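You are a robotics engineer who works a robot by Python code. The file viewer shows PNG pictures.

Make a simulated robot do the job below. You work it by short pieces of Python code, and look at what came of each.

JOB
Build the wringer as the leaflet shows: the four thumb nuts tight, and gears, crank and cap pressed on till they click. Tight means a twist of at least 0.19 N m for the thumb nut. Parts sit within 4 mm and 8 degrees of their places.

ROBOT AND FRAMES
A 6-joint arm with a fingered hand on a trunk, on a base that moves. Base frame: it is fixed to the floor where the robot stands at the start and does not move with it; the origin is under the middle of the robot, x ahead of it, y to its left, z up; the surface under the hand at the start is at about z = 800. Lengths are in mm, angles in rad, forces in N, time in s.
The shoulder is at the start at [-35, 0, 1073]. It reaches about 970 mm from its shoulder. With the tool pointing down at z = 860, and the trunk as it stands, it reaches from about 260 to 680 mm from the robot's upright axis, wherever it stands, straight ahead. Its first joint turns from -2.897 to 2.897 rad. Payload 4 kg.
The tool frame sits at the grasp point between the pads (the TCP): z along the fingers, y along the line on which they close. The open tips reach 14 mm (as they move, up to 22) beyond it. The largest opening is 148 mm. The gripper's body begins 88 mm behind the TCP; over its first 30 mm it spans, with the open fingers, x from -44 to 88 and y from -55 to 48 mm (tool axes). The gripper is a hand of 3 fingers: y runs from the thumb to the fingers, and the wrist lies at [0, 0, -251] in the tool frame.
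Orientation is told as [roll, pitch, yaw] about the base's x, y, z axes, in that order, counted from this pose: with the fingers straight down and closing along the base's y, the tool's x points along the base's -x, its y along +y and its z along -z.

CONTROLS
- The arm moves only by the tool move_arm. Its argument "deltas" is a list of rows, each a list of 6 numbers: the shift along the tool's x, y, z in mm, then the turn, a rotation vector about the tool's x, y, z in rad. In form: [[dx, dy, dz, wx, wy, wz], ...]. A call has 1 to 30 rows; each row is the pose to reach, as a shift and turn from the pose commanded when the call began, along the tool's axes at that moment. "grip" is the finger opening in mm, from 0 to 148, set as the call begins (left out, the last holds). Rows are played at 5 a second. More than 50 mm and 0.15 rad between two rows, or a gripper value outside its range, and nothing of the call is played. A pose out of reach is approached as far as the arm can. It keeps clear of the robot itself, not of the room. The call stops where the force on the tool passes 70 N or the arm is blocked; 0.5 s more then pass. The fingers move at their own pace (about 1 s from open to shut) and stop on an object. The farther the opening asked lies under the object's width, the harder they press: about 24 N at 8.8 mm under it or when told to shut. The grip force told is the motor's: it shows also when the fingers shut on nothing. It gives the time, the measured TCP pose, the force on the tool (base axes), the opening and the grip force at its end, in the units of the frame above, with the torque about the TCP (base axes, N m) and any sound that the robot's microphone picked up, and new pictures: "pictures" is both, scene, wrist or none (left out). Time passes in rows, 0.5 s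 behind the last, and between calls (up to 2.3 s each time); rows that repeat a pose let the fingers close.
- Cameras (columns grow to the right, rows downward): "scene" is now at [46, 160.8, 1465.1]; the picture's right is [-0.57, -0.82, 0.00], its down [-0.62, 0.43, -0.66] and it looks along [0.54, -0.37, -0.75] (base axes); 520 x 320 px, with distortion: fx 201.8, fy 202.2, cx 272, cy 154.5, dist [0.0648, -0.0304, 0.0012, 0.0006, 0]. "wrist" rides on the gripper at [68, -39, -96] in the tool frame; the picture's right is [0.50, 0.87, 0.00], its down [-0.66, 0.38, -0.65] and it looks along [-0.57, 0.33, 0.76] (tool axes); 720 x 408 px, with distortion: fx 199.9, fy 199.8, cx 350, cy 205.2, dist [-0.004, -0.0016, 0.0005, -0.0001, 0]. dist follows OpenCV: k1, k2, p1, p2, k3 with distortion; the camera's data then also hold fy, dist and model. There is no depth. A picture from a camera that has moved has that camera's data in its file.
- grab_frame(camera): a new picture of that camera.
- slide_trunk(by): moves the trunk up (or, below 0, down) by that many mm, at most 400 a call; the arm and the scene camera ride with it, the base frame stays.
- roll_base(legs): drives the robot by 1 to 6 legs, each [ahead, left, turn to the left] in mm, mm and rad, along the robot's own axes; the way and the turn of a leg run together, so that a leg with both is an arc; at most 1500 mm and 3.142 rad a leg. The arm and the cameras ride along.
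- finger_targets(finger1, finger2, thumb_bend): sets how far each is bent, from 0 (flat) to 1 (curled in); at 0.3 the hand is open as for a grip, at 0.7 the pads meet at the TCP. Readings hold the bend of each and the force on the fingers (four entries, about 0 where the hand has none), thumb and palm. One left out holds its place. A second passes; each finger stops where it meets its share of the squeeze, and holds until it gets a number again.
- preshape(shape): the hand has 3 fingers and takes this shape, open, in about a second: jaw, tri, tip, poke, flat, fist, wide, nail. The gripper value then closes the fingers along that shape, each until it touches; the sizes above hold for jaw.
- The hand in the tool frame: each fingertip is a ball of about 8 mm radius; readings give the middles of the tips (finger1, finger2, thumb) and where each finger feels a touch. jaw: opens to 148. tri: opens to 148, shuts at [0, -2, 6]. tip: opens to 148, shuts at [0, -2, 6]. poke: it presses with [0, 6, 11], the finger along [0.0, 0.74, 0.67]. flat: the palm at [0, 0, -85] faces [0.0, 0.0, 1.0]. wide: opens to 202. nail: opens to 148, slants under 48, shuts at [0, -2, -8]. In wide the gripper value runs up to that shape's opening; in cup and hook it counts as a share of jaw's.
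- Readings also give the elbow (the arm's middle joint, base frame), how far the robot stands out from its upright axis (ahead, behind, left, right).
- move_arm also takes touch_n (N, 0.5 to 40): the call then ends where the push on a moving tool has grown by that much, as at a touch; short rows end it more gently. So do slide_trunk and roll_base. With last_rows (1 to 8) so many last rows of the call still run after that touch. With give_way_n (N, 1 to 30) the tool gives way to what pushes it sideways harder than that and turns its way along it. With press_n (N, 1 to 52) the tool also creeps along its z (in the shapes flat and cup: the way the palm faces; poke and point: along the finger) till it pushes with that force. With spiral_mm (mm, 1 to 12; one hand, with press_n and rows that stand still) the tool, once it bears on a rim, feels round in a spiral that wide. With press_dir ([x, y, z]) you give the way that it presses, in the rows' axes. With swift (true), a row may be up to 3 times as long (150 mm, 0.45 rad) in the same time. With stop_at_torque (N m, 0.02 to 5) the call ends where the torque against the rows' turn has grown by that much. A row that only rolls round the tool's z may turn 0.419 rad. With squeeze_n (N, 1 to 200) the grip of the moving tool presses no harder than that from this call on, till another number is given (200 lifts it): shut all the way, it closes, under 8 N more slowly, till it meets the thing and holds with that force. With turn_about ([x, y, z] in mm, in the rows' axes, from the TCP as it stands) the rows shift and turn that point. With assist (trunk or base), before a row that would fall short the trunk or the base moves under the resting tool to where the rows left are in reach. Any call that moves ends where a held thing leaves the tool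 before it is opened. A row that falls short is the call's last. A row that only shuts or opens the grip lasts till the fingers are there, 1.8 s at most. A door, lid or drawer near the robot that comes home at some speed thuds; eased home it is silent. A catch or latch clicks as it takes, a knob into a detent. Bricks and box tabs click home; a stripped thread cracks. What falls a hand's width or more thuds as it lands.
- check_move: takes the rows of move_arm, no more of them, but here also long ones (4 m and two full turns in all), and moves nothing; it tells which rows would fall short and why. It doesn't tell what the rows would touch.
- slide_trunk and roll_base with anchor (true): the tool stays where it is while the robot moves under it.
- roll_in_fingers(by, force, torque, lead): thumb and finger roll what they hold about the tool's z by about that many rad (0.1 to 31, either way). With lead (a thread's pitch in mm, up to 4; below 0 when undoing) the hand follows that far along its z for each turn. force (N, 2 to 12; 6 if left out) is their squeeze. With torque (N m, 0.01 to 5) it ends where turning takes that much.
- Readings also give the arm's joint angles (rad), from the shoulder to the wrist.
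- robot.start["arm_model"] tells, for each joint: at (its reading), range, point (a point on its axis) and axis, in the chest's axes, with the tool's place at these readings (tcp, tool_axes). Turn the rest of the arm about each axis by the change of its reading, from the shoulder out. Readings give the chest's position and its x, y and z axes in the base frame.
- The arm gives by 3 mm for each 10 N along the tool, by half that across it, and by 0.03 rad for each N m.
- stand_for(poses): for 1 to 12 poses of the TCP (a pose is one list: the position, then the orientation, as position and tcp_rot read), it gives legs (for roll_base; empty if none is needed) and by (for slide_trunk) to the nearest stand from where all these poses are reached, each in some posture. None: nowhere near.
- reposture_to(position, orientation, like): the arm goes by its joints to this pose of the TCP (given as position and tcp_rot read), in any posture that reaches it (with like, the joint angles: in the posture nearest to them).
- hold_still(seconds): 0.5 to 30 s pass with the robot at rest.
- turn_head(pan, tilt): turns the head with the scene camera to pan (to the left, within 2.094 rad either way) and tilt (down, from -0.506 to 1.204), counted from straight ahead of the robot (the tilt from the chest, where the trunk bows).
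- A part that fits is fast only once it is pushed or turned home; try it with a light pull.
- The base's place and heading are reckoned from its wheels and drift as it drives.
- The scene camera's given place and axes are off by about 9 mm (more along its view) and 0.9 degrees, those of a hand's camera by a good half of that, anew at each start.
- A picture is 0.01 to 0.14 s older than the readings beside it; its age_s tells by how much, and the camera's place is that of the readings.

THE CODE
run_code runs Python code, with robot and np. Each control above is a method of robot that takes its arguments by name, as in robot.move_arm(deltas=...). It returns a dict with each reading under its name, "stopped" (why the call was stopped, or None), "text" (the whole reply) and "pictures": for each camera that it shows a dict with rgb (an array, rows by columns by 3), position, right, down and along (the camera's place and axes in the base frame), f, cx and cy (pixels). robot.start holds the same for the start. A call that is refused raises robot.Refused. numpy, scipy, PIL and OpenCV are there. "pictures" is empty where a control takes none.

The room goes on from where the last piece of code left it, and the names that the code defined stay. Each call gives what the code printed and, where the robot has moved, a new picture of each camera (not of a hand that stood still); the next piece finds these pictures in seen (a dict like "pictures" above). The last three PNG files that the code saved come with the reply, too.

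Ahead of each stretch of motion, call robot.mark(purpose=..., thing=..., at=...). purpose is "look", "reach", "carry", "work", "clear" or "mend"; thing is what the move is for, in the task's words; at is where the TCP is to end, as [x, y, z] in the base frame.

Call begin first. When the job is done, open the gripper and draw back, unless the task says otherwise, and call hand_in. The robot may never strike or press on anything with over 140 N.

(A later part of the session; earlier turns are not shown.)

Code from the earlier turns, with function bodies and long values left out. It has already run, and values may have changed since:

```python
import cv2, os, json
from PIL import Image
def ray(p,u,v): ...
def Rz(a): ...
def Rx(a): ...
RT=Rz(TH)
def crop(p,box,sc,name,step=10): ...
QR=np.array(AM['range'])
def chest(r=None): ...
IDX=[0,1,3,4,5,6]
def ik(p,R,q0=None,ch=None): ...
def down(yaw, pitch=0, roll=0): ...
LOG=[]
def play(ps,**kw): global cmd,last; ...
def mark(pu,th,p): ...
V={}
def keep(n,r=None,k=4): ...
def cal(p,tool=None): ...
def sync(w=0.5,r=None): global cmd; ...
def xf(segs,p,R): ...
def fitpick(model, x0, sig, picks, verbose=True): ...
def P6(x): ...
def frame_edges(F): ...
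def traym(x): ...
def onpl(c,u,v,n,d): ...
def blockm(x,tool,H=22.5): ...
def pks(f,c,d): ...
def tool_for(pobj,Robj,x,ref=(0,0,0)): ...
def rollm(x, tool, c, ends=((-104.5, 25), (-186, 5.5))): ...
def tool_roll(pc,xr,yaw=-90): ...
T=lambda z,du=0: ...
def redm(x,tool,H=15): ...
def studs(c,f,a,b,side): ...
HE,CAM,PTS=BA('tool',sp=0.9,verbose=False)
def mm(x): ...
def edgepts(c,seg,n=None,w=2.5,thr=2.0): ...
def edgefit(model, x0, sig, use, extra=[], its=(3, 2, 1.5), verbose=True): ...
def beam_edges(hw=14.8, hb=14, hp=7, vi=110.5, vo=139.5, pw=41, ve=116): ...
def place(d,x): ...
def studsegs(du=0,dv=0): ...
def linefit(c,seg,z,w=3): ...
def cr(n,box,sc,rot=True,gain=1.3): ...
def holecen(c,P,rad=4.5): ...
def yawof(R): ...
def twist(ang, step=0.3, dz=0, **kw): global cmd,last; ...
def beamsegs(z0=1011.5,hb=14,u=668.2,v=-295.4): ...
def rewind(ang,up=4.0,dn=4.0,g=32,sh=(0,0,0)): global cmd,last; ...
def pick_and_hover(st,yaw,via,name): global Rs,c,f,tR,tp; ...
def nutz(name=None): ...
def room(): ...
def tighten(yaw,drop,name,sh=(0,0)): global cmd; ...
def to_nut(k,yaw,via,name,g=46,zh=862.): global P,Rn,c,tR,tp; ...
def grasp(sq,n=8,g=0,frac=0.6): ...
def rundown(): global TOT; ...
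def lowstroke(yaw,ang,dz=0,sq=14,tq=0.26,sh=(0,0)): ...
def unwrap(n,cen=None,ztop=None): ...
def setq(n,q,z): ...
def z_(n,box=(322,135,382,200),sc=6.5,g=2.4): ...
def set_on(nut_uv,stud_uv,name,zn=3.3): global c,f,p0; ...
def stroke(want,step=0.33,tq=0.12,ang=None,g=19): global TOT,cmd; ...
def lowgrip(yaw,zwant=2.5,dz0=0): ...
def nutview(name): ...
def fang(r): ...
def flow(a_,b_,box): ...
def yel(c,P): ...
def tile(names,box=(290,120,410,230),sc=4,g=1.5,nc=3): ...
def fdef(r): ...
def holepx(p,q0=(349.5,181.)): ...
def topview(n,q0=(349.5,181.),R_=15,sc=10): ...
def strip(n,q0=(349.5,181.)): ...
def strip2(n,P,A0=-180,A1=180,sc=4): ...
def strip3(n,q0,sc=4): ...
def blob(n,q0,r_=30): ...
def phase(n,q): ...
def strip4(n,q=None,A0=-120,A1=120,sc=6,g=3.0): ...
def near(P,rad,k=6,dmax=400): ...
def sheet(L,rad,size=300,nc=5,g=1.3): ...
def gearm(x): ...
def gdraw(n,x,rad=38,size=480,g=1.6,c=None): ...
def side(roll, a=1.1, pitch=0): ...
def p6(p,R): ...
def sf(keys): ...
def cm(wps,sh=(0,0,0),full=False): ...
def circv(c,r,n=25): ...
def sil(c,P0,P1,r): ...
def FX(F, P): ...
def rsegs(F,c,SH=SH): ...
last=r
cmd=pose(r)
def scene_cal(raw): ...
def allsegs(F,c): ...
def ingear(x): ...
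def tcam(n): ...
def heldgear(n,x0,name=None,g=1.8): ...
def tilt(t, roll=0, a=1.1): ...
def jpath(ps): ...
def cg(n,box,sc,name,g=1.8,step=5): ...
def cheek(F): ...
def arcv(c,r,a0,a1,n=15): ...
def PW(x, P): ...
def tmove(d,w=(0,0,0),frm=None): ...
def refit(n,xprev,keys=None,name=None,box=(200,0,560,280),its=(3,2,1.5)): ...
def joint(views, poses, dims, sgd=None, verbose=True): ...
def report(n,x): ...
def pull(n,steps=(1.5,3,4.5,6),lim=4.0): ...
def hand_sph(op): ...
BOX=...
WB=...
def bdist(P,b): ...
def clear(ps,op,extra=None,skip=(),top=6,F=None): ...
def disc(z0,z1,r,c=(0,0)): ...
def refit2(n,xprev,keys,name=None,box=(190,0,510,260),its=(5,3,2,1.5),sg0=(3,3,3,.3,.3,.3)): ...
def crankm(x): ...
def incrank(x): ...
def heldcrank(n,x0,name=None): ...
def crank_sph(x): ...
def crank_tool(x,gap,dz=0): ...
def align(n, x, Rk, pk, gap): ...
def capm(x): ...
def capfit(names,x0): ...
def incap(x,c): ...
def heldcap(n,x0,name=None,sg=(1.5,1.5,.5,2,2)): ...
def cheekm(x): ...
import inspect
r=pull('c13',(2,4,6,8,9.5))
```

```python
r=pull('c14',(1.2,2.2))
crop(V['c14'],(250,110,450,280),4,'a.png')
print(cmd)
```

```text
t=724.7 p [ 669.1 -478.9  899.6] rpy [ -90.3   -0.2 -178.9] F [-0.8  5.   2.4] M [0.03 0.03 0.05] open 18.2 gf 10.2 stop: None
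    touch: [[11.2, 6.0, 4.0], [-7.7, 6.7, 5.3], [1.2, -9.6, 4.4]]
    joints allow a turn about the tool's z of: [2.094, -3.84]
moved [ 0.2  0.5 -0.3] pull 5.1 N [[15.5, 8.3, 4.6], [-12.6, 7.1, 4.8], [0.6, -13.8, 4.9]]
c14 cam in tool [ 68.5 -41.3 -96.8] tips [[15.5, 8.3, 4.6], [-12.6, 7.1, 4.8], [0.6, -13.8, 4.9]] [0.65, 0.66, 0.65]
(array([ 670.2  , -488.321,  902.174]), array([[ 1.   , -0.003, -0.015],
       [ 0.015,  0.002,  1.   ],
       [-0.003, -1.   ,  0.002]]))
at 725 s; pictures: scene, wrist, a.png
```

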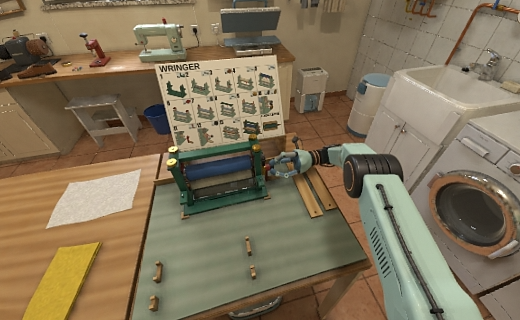

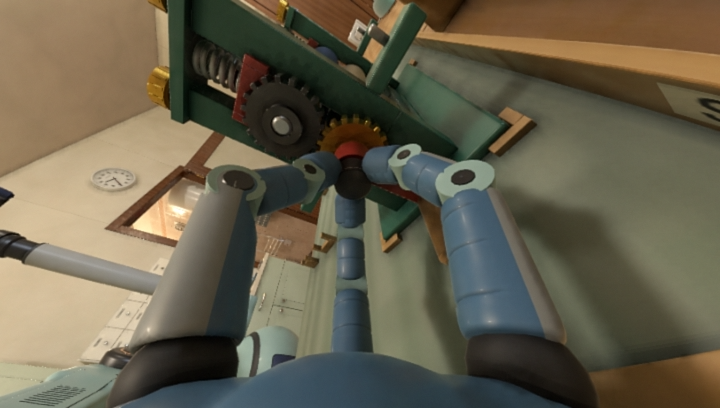

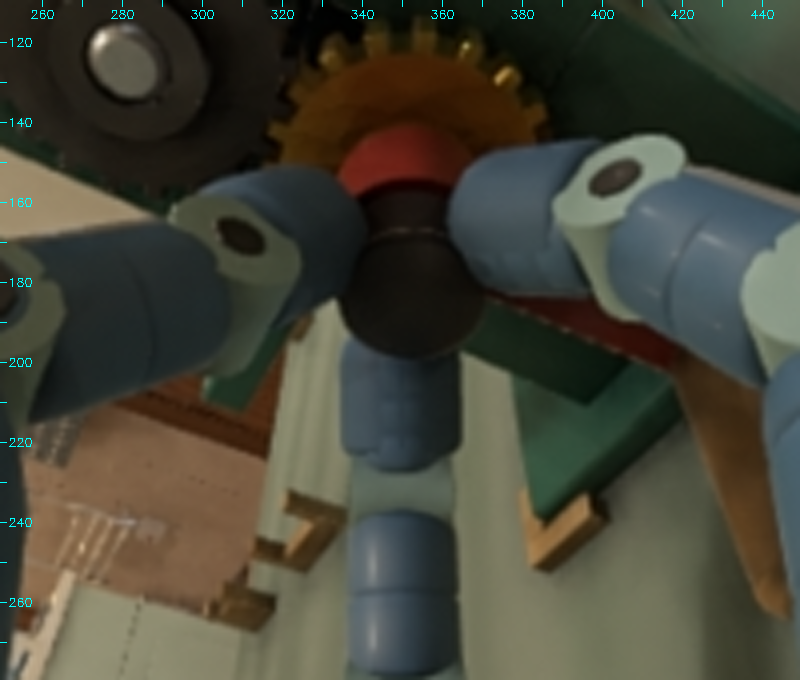

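```python
mark('clear','cap',(670,-512,902))
r=play([tmove((0,0,1.5))]*2,grip=38)
print(r['fingertips'])
sync(0.9)
print(cmd[0])
print(list(V.keys()))
print(list(CAM.keys()))
print(BOX); print(WB)
```

```text
t=725.5 p [ 670.2 -480.6  899.7] rpy [ -90.3   -0.2 -179. ] F [0.5 0.2 0.1] M [ 0.01 -0.    0.03] open 33.8 gf 0.0 stop: None
    joints allow a turn about the tool's z of: [2.094, -3.84]
[[22.1, 11.2, 5.9], [-20.7, 12.1, 5.4], [0.5, -23.7, 5.7]]
[ 670.16  -481.255  899.948]
['W0', 'W2', 'L1', 'L2', 'L3', 'A1', 'A2', 'S3', 'A3', 'A4', 'A5', 'A6', 'A7', 'A8', 'A9', 'A10', 'A11', 'A12', 'A13', 'B1', 'B2', 'B3', 'B4', 'B5', 'B6', 'B7', 'B8', 'B9', 'B10', 'C1', 'C2', 'C3', 'C4', 'C5', 'C6', 'D1', 'D2', 'D3', 'E1', 'E2', 'E3', 'E4', 'E5', 'E6', 'E7', 'E8', 'E9', 'E10', 'E11', 'F1', 'F2', 'F3', 'F4', 'F5', 'F6', 'F7', 'F8', 'F9', 'F10', 'F11', 'G1', 'G2', 'G3', 'G4', 'G5', 'G6', 'H1', 'H2', 'H3', 'H4', 'H5', 'H6', 'H7', 'H8', 'H9', 'H10', 'H11', 'H12', 'H13', 'H14', 'N1', 'N2', 'N3', 'N4', 'N5', 'N6', 'N7', 'N8', 'N9', 'N10', 'N11', 'N12', 'N13', 'N14', 'N15', 'N16', 'N20', 'N21', 'N22', 'N23', 'N24', 'Nx', 'N25', 'N26', 'N26b', 'N30', 'N31', 'N32', 'N36', 'N36b', 'N37', 'N38', 'N39', 'Ny', 'Nz', 'K1', 'N40', 'N41', 'N42', 'N43', 'K2', 'K3', 'K4', 'K5', 'K6_0', 'K6_1', 'K6_2', 'K6_3', 'K6_4', 'K7', 'K8', 'S9', 'K9', 'K10', 'K11', 'K12', 'K13', 'K14', 'K15', 'K16', 'K17', 'K18', 'K19', 'K20', 'K21', 'K22', 'K23', 'K24', 'K25', 'K26', 'K27', 'K28', 'M1', 'S10', 'M2', 'M3', 'M4', 'M5', 'M6', 'S11', 'M7', 'M8', 'M9', 'M10', 'S12', 'M11', 'M12', 'M13', 'M14', 'M15', 'M16', 'M17', 'M18', 'M19', 'M20', 'S13', 'M21', 'M22', 'M23', 'M24', 'M25', 'M26', 'M27', 'S14', 'M28', 'M29', 'M30', 'S15', 'M31', 'M32', 'M33', 'M34', 'M35', 'c10', 'c11', 'c12', 'c13', 'c14']
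['A1', 'A2', 'A7', 'B1', 'B4', 'B7', 'B9', 'C1', 'C3', 'E1', 'E11', 'E4', 'E6', 'E9', 'L1', 'L2', 'L3', 'S3', 'W0', 'W2', 'S10']
{'base': (-68, 68, -26.5, 276.5, 812, 823), 'cheekR': (-40, 40, -10, 10, 823, 1021), 'cheekL': (-40, 40, 240, 260, 823, 1021), 'plateR': (-42, 42, -15.5, 15.5, 1012, 1021), 'plateL': (-42, 42, 234.5, 265.5, 1012, 1021), 'nutsR': (-43, 43, -13.5, 13.5, 1021, 1034), 'nutsL': (-43, 43, 236.5, 263.5, 1021, 1034), 'bar': (-15, 15, 0, 250, 1012, 1031), 'rollers': (-26, 26, 10, 240, 872, 974), 'tray': (-30, 30, 10, 240, 823, 850), 'brR': (-85, 85, -10, 10, 900, 910), 'brL': (-85, 85, 240, 260, 900, 910), 'gearU': (-26, 26, -35, -20, 922, 975), 'shaftL': (-6, 6, -62, -10, 892, 904), 'pinFR': (-69.4, -63.400000000000006, -3, 3, 910, 923), 'pinFL': (-69.4, -63.400000000000006, 247, 253, 910, 923), 'pinBR': (63.400000000000006, 69.4, -3, 3, 910, 923), 'pinBL': (63.400000000000006, 69.4, 247, 253, 910, 923), 'gearL': (-26, 26, -35, -20, 873, 925), 'crank': (-13, 13, -51, -34, 823, 913), 'chandle': (-10, 10, -93, -42, 823, 843)}
{'cradles': (350, 450, -345, -335, 812, 842), 'cradles2': (350, 450, -92, -82, 812, 842), 'boards': (475, 770, -670, -562, 812, 821), 'lip': (765, 785, -680, -20, 812, 835), 'stand': (788, 985, -563, -140, 812, 944)}
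at 725 s; pictures: scene, wrist
```

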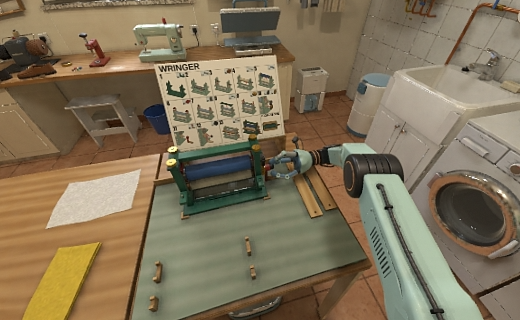

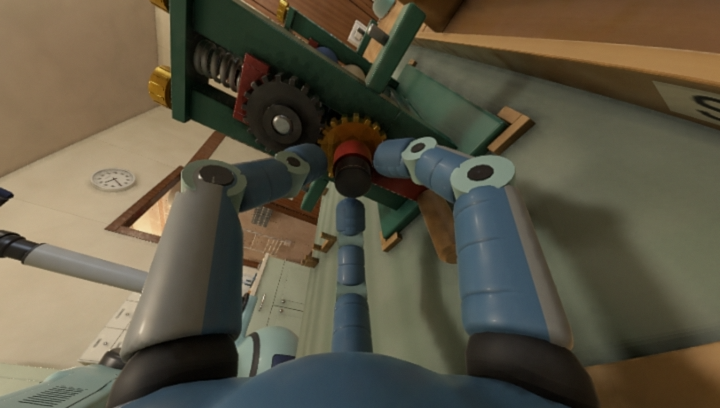

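```python
keep('c15',k=4)
ims=[V[k]['rgb'] for k in ('L1','L2','L3')]
Image.fromarray(np.clip(np.vstack(ims),0,255).astype(np.uint8)).resize((1080,1836),Image.BICUBIC).save('a.png')
import os; print(os.listdir('.'))
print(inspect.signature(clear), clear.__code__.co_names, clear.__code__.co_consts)
```

```text
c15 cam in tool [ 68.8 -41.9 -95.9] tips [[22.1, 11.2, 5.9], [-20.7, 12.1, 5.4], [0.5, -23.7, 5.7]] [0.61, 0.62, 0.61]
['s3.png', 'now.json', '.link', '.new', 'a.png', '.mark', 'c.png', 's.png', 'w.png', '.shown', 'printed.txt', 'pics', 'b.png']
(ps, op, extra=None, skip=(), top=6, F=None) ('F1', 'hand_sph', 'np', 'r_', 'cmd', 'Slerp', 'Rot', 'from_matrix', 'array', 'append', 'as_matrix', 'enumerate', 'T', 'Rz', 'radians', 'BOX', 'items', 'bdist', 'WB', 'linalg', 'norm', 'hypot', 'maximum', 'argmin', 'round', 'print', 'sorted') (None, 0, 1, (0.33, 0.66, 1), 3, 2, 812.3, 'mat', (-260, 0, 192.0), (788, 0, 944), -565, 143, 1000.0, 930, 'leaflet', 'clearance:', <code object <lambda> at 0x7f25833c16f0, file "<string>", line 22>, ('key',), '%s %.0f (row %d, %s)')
at 725 s; pictures: a.png
```

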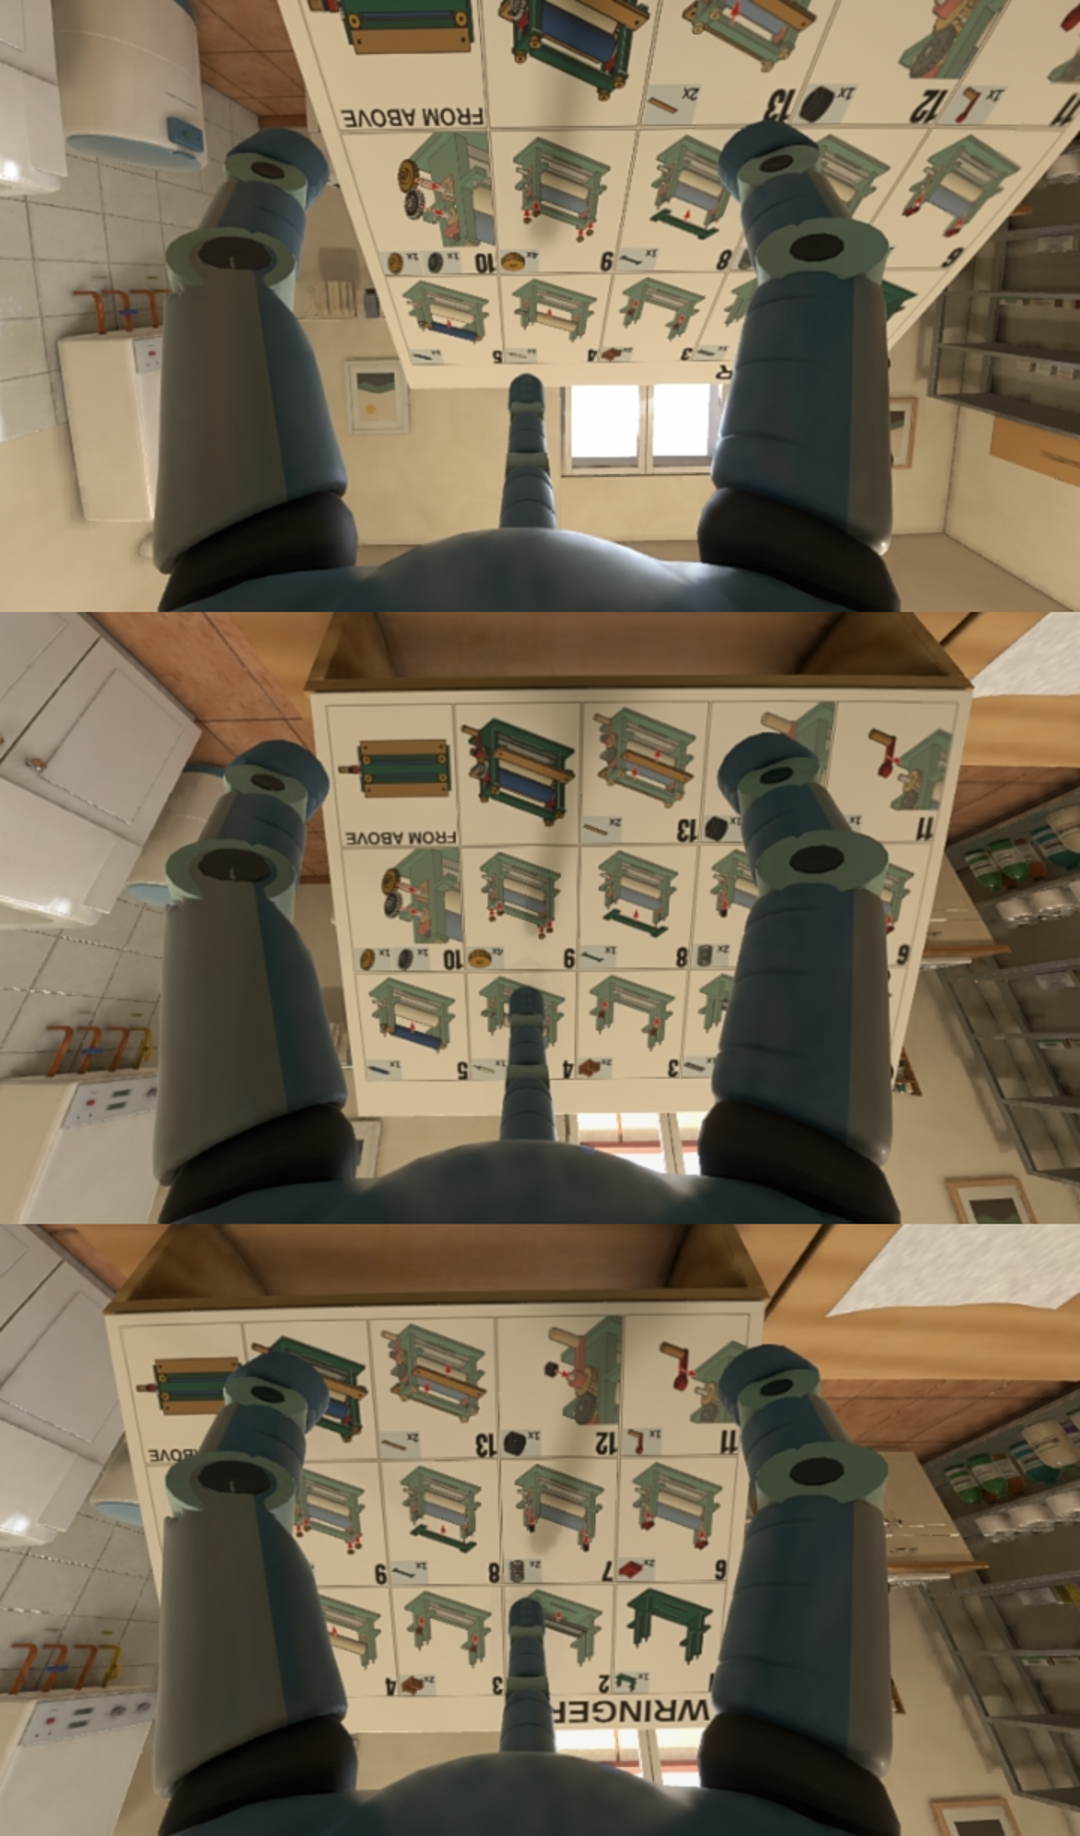

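```python
print(last['text'])
for op in (18,64,104,148):
    s=hand_sph(op)
    print(op)
    if isinstance(s,tuple):
        for a in zip(*s): print('  ',a)
    else: print(s)
    if op==18: print(type(s))
    break
print(robot.start['arm_model'])
print(IDX,QR)
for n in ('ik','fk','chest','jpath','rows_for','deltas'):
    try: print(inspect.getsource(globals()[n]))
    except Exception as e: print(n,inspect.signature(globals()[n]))
```

```text
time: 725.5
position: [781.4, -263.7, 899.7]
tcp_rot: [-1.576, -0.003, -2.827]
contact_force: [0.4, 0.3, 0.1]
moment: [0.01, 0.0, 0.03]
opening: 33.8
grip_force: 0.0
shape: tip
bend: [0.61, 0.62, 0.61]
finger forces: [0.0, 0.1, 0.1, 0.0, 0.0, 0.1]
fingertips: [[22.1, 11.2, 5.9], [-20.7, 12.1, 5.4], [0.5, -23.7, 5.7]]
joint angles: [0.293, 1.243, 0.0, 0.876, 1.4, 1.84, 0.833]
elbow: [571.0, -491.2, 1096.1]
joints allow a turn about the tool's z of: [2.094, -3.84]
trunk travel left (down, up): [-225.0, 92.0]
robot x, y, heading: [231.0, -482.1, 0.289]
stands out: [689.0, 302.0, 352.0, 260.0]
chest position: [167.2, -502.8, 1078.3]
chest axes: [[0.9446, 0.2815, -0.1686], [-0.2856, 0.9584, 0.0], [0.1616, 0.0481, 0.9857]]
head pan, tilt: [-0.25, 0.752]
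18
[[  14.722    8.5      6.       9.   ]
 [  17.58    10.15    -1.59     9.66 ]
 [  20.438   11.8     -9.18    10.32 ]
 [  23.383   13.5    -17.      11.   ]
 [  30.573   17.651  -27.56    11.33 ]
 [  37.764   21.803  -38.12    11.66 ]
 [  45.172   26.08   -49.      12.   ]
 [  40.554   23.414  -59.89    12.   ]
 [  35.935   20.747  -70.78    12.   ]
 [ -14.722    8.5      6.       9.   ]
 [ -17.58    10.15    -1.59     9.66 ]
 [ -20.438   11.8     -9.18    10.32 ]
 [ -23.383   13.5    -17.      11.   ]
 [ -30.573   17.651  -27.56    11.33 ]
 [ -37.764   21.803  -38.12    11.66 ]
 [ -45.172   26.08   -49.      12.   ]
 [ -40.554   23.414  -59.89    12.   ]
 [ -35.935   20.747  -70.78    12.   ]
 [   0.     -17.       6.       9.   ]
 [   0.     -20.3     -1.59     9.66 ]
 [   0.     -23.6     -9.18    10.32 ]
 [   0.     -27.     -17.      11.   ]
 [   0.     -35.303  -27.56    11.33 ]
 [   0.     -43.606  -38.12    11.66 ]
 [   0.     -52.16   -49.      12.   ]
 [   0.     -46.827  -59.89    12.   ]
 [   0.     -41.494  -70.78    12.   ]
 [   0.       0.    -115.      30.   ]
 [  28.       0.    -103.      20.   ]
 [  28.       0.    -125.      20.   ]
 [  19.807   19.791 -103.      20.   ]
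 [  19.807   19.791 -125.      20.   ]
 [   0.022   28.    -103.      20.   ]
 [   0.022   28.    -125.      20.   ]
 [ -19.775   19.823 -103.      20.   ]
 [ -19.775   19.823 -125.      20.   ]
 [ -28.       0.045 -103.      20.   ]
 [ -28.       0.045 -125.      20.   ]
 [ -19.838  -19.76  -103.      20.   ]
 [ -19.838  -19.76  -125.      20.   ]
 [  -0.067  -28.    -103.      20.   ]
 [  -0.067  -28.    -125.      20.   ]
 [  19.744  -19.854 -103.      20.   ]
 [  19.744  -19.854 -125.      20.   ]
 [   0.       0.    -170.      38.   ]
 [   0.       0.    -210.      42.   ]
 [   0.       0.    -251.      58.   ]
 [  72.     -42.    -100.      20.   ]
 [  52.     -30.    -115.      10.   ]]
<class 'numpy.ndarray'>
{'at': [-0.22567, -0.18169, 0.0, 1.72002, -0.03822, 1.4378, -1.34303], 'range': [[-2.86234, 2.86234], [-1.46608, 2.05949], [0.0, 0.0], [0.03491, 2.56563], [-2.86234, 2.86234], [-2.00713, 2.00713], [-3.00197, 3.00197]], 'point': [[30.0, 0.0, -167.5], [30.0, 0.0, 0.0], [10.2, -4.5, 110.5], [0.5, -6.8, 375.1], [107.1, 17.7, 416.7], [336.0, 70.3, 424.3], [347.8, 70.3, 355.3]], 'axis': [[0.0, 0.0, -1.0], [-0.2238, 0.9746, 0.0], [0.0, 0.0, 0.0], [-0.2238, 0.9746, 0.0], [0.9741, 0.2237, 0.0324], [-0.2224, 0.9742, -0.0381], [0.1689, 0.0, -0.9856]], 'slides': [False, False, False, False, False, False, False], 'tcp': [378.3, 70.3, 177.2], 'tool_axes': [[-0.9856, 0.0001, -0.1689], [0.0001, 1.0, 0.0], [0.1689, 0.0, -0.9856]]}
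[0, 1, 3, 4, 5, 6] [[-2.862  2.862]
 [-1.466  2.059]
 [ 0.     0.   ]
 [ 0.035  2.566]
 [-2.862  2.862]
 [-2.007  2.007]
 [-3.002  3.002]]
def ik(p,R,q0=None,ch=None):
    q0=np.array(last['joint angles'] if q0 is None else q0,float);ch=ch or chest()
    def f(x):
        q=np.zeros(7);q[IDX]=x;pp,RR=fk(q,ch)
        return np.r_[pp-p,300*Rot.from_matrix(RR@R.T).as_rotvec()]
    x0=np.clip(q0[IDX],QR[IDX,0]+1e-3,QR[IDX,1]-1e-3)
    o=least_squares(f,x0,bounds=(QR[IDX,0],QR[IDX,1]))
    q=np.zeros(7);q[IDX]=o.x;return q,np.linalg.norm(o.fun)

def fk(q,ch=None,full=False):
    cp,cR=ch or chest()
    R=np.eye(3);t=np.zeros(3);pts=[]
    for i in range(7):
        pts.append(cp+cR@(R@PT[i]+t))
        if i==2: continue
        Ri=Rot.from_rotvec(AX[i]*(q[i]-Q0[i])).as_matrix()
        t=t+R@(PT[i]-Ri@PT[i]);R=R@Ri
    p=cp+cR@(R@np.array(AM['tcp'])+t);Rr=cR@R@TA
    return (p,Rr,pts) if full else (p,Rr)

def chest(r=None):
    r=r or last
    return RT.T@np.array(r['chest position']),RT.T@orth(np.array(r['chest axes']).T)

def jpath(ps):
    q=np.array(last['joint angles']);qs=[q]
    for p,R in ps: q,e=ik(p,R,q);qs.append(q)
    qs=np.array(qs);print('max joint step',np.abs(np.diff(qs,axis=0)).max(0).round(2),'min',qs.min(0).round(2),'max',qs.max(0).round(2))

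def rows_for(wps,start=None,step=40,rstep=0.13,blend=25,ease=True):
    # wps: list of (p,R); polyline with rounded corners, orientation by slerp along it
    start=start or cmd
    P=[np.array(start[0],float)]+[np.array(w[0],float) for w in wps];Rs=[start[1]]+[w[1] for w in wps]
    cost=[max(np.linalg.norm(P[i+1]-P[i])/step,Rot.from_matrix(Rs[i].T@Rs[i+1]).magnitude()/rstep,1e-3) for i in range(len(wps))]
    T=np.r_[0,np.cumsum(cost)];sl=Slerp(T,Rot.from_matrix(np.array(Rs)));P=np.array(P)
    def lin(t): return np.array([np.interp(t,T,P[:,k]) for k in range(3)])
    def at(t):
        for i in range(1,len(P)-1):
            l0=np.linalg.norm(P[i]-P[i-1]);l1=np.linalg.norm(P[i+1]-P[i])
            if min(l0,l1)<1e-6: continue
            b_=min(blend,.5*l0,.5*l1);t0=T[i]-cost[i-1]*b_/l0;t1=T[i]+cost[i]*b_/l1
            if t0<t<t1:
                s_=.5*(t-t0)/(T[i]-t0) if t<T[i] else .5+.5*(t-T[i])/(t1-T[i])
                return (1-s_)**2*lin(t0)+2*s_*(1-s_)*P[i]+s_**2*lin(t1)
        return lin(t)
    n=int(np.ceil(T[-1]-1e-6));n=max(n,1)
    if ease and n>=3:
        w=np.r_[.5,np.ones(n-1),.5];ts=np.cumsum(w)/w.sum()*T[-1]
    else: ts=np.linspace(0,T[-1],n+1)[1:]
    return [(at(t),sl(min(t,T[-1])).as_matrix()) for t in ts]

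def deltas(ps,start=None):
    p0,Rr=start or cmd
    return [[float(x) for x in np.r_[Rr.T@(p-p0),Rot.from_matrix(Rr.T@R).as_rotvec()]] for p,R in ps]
at 725 s; pictures: none, as the robot has not moved
```

```python
print([k for k in last.keys()])
seenT=set()
for r in LOG:
    k=tuple(r[[a for a in r if a.startswith('trunk')][0]])
    rb=r[[a for a in r if a.startswith('robot x')][0]]
    key=(k,tuple(np.round(rb,0)))
    if key not in seenT:
        seenT.add(key);cp,cR=chest(r);print(r['time'],k,(RT.T@np.array([rb[0],rb[1],0])).round(0),rb[2],cp.round(0),np.degrees(np.arcsin(cR[0,2])).round(1))
def best(p,R,sh=(0,0,0),dh=0,q0s=None):
    cp,cR=chest();ch=(cp+np.array(sh,float),Rz(np.radians(dh))@cR)
    out=[]
    for q7 in (-2.5,0,2.5):
        q,e=ik(np.array(p,float),R,[0,0.6,0,0.8,0,1.4,q7],ch);out.append((round(e,1),q.round(2)))
    out.sort(key=lambda a:a[0]);return out[0]
for sh in [(0,0,0),(45,0,0),(45,0,90),(45,60,0),(45,60,90),(45,145,0),(45,145,90),(45,240,0),(45,240,90),(45,400,90)]:
    print(sh)
    for p,R in [((742,-300,1060),down(90)),((740,-300,920),down(90)),((740,-300,920),down(90,roll=0)@Rx(np.radians(6)))]:
        print('   ',best(p,R,sh),(R[:,2]).round(2))
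```

```text
['stopped', 'text', 'time', 'position', 'tcp_rot', 'contact_force', 'moment', 'opening', 'grip_force', 'shape', 'bend', 'finger forces', 'fingertips', 'joint angles', 'elbow', "joints allow a turn about the tool's z of", 'trunk travel left (down, up)', 'robot x, y, heading', 'stands out', 'chest position', 'chest axes', 'head pan, tilt', 'pictures']
9.3 (-225.0, 92.0) [ 123. -385.    0.] 0.293 [  59. -382. 1078.] 9.7
108.8 (-225.0, 92.0) [ 123. -385.    0.] 0.293 [  60. -382. 1078.] 9.8
645.5 (-225.0, 92.0) [  80. -528.    0.] 0.289 [  13. -529. 1078.] 9.7
(0, 0, 0)
    (np.float64(38.7), array([-0.35,  0.99,  0.  ,  0.21, -0.06,  1.7 , -2.82])) [ 0.  0. -1.]
    (np.float64(13.0), array([-0.34,  1.18,  0.  ,  0.21, -0.06,  1.57, -2.82])) [ 0.  0. -1.]
    (np.float64(0.0), array([-0.35,  1.03,  0.  ,  0.51, -0.09,  1.34, -2.79])) [ 0.1  -0.   -0.99]
(45, 0, 0)
    (np.float64(7.2), array([-0.37,  0.98,  0.  ,  0.21, -0.06,  1.78, -2.8 ])) [ 0.  0. -1.]
    (np.float64(0.0), array([-0.36,  0.92,  0.  ,  0.74, -0.06,  1.33, -2.78])) [ 0.  0. -1.]
    (np.float64(0.0), array([-0.37,  0.81,  0.  ,  0.96, -0.11,  1.12, -2.74])) [ 0.1  -0.   -0.99]
(45, 0, 90)
    (np.float64(0.0), array([-0.36,  0.91,  0.  ,  0.62, -0.06,  1.46, -2.78])) [ 0.  0. -1.]
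    (np.float64(0.0), array([-0.35,  1.01,  0.  ,  0.81, -0.06,  1.16, -2.78])) [ 0.  0. -1.]
    (np.float64(0.0), array([-0.36,  0.92,  0.  ,  1.01, -0.12,  0.96, -2.73])) [ 0.1  -0.   -0.99]
(45, 60, 0)
    (np.float64(0.0), array([-0.28,  0.83,  0.  ,  0.5 , -0.05,  1.65, -2.87])) [ 0.  0. -1.]
    (np.float64(0.0), array([-0.27,  0.83,  0.  ,  0.9 , -0.05,  1.25, -2.86])) [ 0.  0. -1.]
    (np.float64(0.0), array([-0.28,  0.74,  0.  ,  1.08, -0.09,  1.05, -2.83])) [ 0.1  -0.   -0.99]
(45, 60, 90)
    (np.float64(0.0), array([-0.27,  0.81,  0.  ,  0.81, -0.05,  1.37, -2.87])) [ 0.  0. -1.]
    (np.float64(0.0), array([-0.27,  0.94,  0.  ,  0.96, -0.05,  1.08, -2.86])) [ 0.  0. -1.]
    (np.float64(0.0), array([-0.28,  0.86,  0.  ,  1.13, -0.09,  0.89, -2.82])) [ 0.1  -0.   -0.99]
(45, 145, 0)
    (np.float64(0.3), array([-0.15,  0.72,  0.  ,  0.71, -0.03,  1.55, -3.  ])) [ 0.  0. -1.]
    (np.float64(0.0), array([-0.14,  0.77,  0.  ,  1.02, -0.03,  1.19, -3.  ])) [ 0.  0. -1.]
    (np.float64(0.0), array([-0.15,  0.68,  0.  ,  1.19, -0.05,  1.  , -2.98])) [ 0.1  -0.   -0.99]
(45, 145, 90)
    (np.float64(0.0), array([-0.14,  0.73,  0.  ,  0.94, -0.03,  1.3 , -3.  ])) [ 0.  0. -1.]
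    (np.float64(0.0), array([-0.14,  0.88,  0.  ,  1.07, -0.03,  1.02, -3.  ])) [ 0.  0. -1.]
    (np.float64(0.0), array([-0.14,  0.8 ,  0.  ,  1.23, -0.05,  0.84, -2.98])) [ 0.1  -0.   -0.99]
(45, 240, 0)
    (np.float64(30.6), array([0.05, 0.67, 0.  , 0.8 , 0.05, 1.5 , 3.  ])) [ 0.  0. -1.]
    (np.float64(26.2), array([0.05, 0.74, 0.  , 1.08, 0.07, 1.15, 3.  ])) [ 0.  0. -1.]
    (np.float64(22.3), array([0.04, 0.66, 0.  , 1.24, 0.08, 0.97, 3.  ])) [ 0.1  -0.   -0.99]
(45, 240, 90)
    (np.float64(27.8), array([0.05, 0.7 , 0.  , 1.01, 0.06, 1.26, 3.  ])) [ 0.  0. -1.]
    (np.float64(23.8), array([0.04, 0.85, 0.  , 1.13, 0.07, 0.99, 3.  ])) [ 0.  0. -1.]
    (np.float64(19.5), array([0.04, 0.78, 0.  , 1.28, 0.09, 0.8 , 3.  ])) [ 0.1  -0.   -0.99]
(45, 400, 90)
    (np.float64(0.0), array([0.26, 0.8 , 0.  , 0.81, 0.04, 1.37, 2.87])) [ 0.  0. -1.]
    (np.float64(0.0), array([0.25, 0.94, 0.  , 0.96, 0.05, 1.08, 2.86])) [ 0.  0. -1.]
    (np.float64(0.0), array([0.26, 0.86, 0.  , 1.13, 0.09, 0.89, 2.82])) [ 0.1  -0.   -0.99]
at 725 s; pictures: none, as the robot has not moved
```

```python
for k,p in V.items():
    if 'r' in p and p['rgb'].shape[1]==720:
        r=p['r']
        if r.get('opening',0)>45: print(k,r['shape'],r['opening'],r['bend'],r['fingertips'],r['finger forces'])
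tc=tcam('c15')
def onx(c,uv,w):
    d=ray(c,*uv); d=d[1] if isinstance(d,tuple) else d
    t=(w-c['position'][0])/d[0];return c['position']+t*d
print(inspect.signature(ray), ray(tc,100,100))
for nm,uv in [('148 DIP',(177.3,112.7)),('148 PIP',(156.7,169.3)),('34 DIP',(293,160)),('34 PIP',(215,175)),('18 DIP',(310,169)),('18 PIP',(237,180))]:
    print(nm,[onx(tc,uv,w).round(1) for w in (8,10)])
```

```text
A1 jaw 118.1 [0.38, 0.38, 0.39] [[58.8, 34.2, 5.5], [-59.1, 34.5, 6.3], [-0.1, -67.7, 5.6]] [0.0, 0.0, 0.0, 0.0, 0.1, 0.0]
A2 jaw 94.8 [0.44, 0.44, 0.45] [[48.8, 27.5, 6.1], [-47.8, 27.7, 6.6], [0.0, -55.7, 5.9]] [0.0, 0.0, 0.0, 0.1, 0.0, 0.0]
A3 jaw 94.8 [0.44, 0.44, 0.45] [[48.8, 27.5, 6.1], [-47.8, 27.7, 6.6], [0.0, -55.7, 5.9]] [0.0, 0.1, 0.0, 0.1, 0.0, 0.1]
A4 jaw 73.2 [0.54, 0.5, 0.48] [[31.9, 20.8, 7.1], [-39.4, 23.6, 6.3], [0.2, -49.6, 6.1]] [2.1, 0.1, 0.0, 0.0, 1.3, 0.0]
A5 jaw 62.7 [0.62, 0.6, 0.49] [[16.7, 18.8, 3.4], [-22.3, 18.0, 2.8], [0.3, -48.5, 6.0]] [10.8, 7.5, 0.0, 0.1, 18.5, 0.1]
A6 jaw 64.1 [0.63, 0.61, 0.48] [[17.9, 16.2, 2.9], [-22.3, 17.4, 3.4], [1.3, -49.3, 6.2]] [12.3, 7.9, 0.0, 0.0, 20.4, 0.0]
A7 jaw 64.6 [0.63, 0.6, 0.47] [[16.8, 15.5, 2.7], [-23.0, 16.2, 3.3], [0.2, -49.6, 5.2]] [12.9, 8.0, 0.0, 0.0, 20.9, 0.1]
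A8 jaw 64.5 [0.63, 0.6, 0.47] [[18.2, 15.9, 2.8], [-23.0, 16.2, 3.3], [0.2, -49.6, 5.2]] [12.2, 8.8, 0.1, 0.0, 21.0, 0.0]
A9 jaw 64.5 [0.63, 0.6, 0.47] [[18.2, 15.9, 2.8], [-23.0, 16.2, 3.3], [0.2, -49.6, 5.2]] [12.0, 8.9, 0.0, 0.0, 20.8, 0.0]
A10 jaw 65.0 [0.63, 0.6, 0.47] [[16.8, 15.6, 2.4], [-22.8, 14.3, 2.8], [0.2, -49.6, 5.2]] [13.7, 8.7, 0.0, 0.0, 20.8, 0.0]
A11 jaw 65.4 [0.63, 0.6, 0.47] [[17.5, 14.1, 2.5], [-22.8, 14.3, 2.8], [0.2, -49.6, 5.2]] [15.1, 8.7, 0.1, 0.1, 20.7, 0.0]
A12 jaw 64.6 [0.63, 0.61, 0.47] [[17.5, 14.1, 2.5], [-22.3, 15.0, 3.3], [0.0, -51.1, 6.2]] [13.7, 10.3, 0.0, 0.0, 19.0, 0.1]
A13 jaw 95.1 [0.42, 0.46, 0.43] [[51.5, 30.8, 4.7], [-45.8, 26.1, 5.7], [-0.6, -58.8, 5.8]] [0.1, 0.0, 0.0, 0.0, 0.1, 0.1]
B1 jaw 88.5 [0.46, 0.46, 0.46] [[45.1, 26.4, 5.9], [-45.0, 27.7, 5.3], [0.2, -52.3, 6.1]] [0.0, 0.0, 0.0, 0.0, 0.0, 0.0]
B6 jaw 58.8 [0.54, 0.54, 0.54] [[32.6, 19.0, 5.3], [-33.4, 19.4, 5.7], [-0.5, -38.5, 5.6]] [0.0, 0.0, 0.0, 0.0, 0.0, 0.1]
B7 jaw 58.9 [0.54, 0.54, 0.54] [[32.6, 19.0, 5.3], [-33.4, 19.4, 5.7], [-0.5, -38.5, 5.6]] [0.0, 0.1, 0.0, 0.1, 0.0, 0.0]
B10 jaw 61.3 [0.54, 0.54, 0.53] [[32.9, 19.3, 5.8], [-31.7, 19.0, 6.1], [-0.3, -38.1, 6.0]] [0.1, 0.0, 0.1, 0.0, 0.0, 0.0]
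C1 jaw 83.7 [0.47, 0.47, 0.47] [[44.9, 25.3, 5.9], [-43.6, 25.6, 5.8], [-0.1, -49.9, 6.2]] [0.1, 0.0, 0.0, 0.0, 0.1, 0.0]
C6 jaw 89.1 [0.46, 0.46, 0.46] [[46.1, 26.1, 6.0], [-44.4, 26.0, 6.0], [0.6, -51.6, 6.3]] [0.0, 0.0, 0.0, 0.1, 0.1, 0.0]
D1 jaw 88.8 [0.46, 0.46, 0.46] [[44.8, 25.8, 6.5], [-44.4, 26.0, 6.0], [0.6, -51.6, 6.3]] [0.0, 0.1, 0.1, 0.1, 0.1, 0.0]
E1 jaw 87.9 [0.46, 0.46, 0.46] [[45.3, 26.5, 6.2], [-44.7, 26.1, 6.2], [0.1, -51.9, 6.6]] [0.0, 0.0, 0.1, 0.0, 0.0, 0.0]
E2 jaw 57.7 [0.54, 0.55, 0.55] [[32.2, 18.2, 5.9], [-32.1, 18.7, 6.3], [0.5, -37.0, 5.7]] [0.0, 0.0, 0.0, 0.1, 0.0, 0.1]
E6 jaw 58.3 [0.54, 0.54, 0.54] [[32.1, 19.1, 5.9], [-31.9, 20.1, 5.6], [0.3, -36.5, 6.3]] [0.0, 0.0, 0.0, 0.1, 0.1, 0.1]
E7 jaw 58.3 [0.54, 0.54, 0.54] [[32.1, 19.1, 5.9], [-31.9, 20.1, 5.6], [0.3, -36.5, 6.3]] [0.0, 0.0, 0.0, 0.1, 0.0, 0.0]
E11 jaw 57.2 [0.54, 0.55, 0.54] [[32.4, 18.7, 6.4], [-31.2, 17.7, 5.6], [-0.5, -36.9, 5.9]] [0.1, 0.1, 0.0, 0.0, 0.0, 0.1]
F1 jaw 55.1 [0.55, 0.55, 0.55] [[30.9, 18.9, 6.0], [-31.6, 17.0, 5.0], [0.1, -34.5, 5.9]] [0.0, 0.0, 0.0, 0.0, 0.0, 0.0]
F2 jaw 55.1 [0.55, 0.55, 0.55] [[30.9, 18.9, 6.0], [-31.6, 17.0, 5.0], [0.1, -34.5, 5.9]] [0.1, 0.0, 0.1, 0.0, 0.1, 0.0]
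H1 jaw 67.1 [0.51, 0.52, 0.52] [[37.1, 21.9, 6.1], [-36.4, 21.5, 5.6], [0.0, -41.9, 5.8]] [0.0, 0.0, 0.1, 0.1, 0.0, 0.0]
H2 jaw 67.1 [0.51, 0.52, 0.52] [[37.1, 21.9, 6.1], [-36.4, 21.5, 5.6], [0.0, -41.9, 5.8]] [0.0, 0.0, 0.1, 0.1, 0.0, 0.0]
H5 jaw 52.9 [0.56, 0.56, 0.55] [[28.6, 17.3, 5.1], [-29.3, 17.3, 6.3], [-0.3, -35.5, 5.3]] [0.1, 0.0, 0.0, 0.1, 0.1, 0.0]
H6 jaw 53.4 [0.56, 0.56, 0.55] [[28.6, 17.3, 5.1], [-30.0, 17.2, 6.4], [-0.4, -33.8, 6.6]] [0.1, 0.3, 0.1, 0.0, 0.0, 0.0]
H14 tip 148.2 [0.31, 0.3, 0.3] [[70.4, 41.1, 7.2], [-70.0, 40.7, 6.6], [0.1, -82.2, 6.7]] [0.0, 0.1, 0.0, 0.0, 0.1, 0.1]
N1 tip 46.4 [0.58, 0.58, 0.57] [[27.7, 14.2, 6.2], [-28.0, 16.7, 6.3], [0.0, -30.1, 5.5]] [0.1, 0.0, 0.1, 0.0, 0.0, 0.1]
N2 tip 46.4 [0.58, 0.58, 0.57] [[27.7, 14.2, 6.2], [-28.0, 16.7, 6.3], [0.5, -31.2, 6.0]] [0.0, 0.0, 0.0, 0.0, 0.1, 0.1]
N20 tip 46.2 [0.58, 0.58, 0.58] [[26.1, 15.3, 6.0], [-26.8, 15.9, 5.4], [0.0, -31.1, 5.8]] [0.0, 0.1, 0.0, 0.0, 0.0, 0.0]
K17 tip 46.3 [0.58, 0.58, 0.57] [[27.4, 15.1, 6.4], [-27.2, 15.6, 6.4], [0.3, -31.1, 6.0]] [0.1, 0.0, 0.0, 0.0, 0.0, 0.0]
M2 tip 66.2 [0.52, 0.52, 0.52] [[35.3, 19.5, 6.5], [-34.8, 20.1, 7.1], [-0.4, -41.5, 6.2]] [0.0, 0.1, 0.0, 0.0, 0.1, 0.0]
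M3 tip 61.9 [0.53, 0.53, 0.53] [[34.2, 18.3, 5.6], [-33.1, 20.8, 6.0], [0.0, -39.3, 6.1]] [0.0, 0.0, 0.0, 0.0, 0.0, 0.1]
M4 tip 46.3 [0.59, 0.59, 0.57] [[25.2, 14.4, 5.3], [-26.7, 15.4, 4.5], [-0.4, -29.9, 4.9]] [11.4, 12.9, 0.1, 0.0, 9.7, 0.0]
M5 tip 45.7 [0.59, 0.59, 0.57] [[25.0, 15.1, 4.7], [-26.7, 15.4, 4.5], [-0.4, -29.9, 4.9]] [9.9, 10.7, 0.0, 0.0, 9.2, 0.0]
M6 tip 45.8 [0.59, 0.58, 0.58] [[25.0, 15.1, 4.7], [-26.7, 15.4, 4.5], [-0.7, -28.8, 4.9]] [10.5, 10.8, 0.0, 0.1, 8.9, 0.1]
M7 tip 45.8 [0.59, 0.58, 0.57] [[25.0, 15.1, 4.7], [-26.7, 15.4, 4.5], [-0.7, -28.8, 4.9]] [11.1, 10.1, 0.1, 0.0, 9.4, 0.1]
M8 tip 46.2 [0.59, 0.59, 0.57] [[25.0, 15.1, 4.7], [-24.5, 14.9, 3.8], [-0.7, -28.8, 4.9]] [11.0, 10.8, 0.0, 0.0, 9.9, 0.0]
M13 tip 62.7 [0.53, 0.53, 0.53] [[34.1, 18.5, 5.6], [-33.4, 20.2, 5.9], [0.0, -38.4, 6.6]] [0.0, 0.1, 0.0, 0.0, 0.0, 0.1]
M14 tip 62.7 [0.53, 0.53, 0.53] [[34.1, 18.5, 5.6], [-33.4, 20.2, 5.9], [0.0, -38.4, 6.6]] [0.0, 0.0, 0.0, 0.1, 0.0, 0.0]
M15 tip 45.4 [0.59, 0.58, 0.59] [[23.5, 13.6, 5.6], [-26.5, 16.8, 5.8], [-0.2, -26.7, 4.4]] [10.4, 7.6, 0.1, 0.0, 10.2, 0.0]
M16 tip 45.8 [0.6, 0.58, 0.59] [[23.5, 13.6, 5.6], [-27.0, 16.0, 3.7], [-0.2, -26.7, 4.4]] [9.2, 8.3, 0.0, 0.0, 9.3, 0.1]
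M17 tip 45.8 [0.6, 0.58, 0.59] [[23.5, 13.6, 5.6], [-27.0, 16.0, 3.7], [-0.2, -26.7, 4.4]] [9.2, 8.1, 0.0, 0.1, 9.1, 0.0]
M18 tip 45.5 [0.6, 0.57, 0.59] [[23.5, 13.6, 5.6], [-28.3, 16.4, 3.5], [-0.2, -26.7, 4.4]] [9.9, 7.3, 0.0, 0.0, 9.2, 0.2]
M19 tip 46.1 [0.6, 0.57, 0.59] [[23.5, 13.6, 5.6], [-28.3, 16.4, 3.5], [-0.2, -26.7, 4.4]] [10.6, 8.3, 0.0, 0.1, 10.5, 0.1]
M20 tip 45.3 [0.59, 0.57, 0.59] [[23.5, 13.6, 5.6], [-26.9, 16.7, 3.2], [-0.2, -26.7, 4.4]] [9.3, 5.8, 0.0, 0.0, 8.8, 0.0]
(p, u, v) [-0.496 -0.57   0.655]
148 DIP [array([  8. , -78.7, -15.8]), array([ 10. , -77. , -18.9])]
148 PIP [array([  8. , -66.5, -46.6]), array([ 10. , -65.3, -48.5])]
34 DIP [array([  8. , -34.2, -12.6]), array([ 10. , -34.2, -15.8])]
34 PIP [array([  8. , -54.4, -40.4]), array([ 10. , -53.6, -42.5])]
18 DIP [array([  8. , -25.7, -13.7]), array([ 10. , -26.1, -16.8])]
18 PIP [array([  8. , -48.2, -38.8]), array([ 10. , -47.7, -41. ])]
at 725 s; pictures: none, as the robot has not moved
```

```python
for k in ('H7','H8','H9','H10','H11','H12','H13','H4'):
    r=V[k]['r'];print(k,r['shape'],r['opening'],r['bend'],r['fingertips'],r['finger forces'])
tl=[]
for k in ('L2','A1','A2','H1','N1','H9'):
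    p=V[k];crop(p,(120,70,360,230),3,'c.png');im=np.array(Image.open('c.png'));cv2.putText(im,k,(300,460),0,1,(255,255,0),2);tl.append(im)
Image.fromarray(np.vstack([np.hstack(tl[i:i+2]) for i in (0,2,4)])).save('a.png')
os.remove('c.png')
```

```text
H7 fingers 37.1 [0.56, 0.56, 0.68] [[29.1, 18.1, 6.6], [-30.2, 17.9, 5.7], [0.5, -25.0, 12.2]] [0.6, 0.4, 0.0, 0.1, 11.1, 0.0]
H8 fingers 35.1 [0.55, 0.55, 0.7] [[29.4, 20.8, 5.7], [-30.3, 21.4, 5.1], [0.2, -18.9, 12.2]] [5.9, 5.2, 0.0, 0.0, 14.6, 0.0]
H9 fingers 35.2 [0.54, 0.54, 0.7] [[29.3, 22.4, 6.6], [-29.7, 22.8, 5.9], [-1.1, -16.0, 11.4]] [6.2, 6.1, 0.0, 0.0, 12.0, 0.0]
H10 fingers 35.2 [0.54, 0.54, 0.7] [[29.3, 22.4, 6.6], [-29.7, 22.8, 5.9], [-1.1, -16.0, 11.4]] [6.2, 6.0, 0.0, 0.0, 12.2, 0.0]
H11 fingers 35.2 [0.54, 0.54, 0.7] [[29.3, 22.4, 6.6], [-29.7, 22.8, 5.9], [-1.1, -16.0, 11.4]] [6.2, 6.0, 0.1, 0.0, 12.3, 0.1]
H12 fingers 35.2 [0.54, 0.54, 0.7] [[29.3, 22.4, 6.6], [-29.7, 22.8, 5.9], [-1.1, -16.0, 11.4]] [6.2, 5.7, 0.1, 0.1, 13.0, 0.0]
H13 fingers 35.2 [0.54, 0.54, 0.7] [[29.7, 22.7, 6.2], [-29.7, 22.8, 5.9], [-1.1, -16.0, 11.4]] [6.5, 6.1, 0.0, 0.0, 12.8, 0.0]
H4 jaw 32.9 [0.71, 0.7, 0.58] [[5.2, 10.7, 1.9], [-7.0, 11.4, 1.0], [0.2, -28.4, 6.4]] [15.6, 14.5, 0.1, 0.1, 17.6, 0.1]
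at 725 s; pictures: a.png
```

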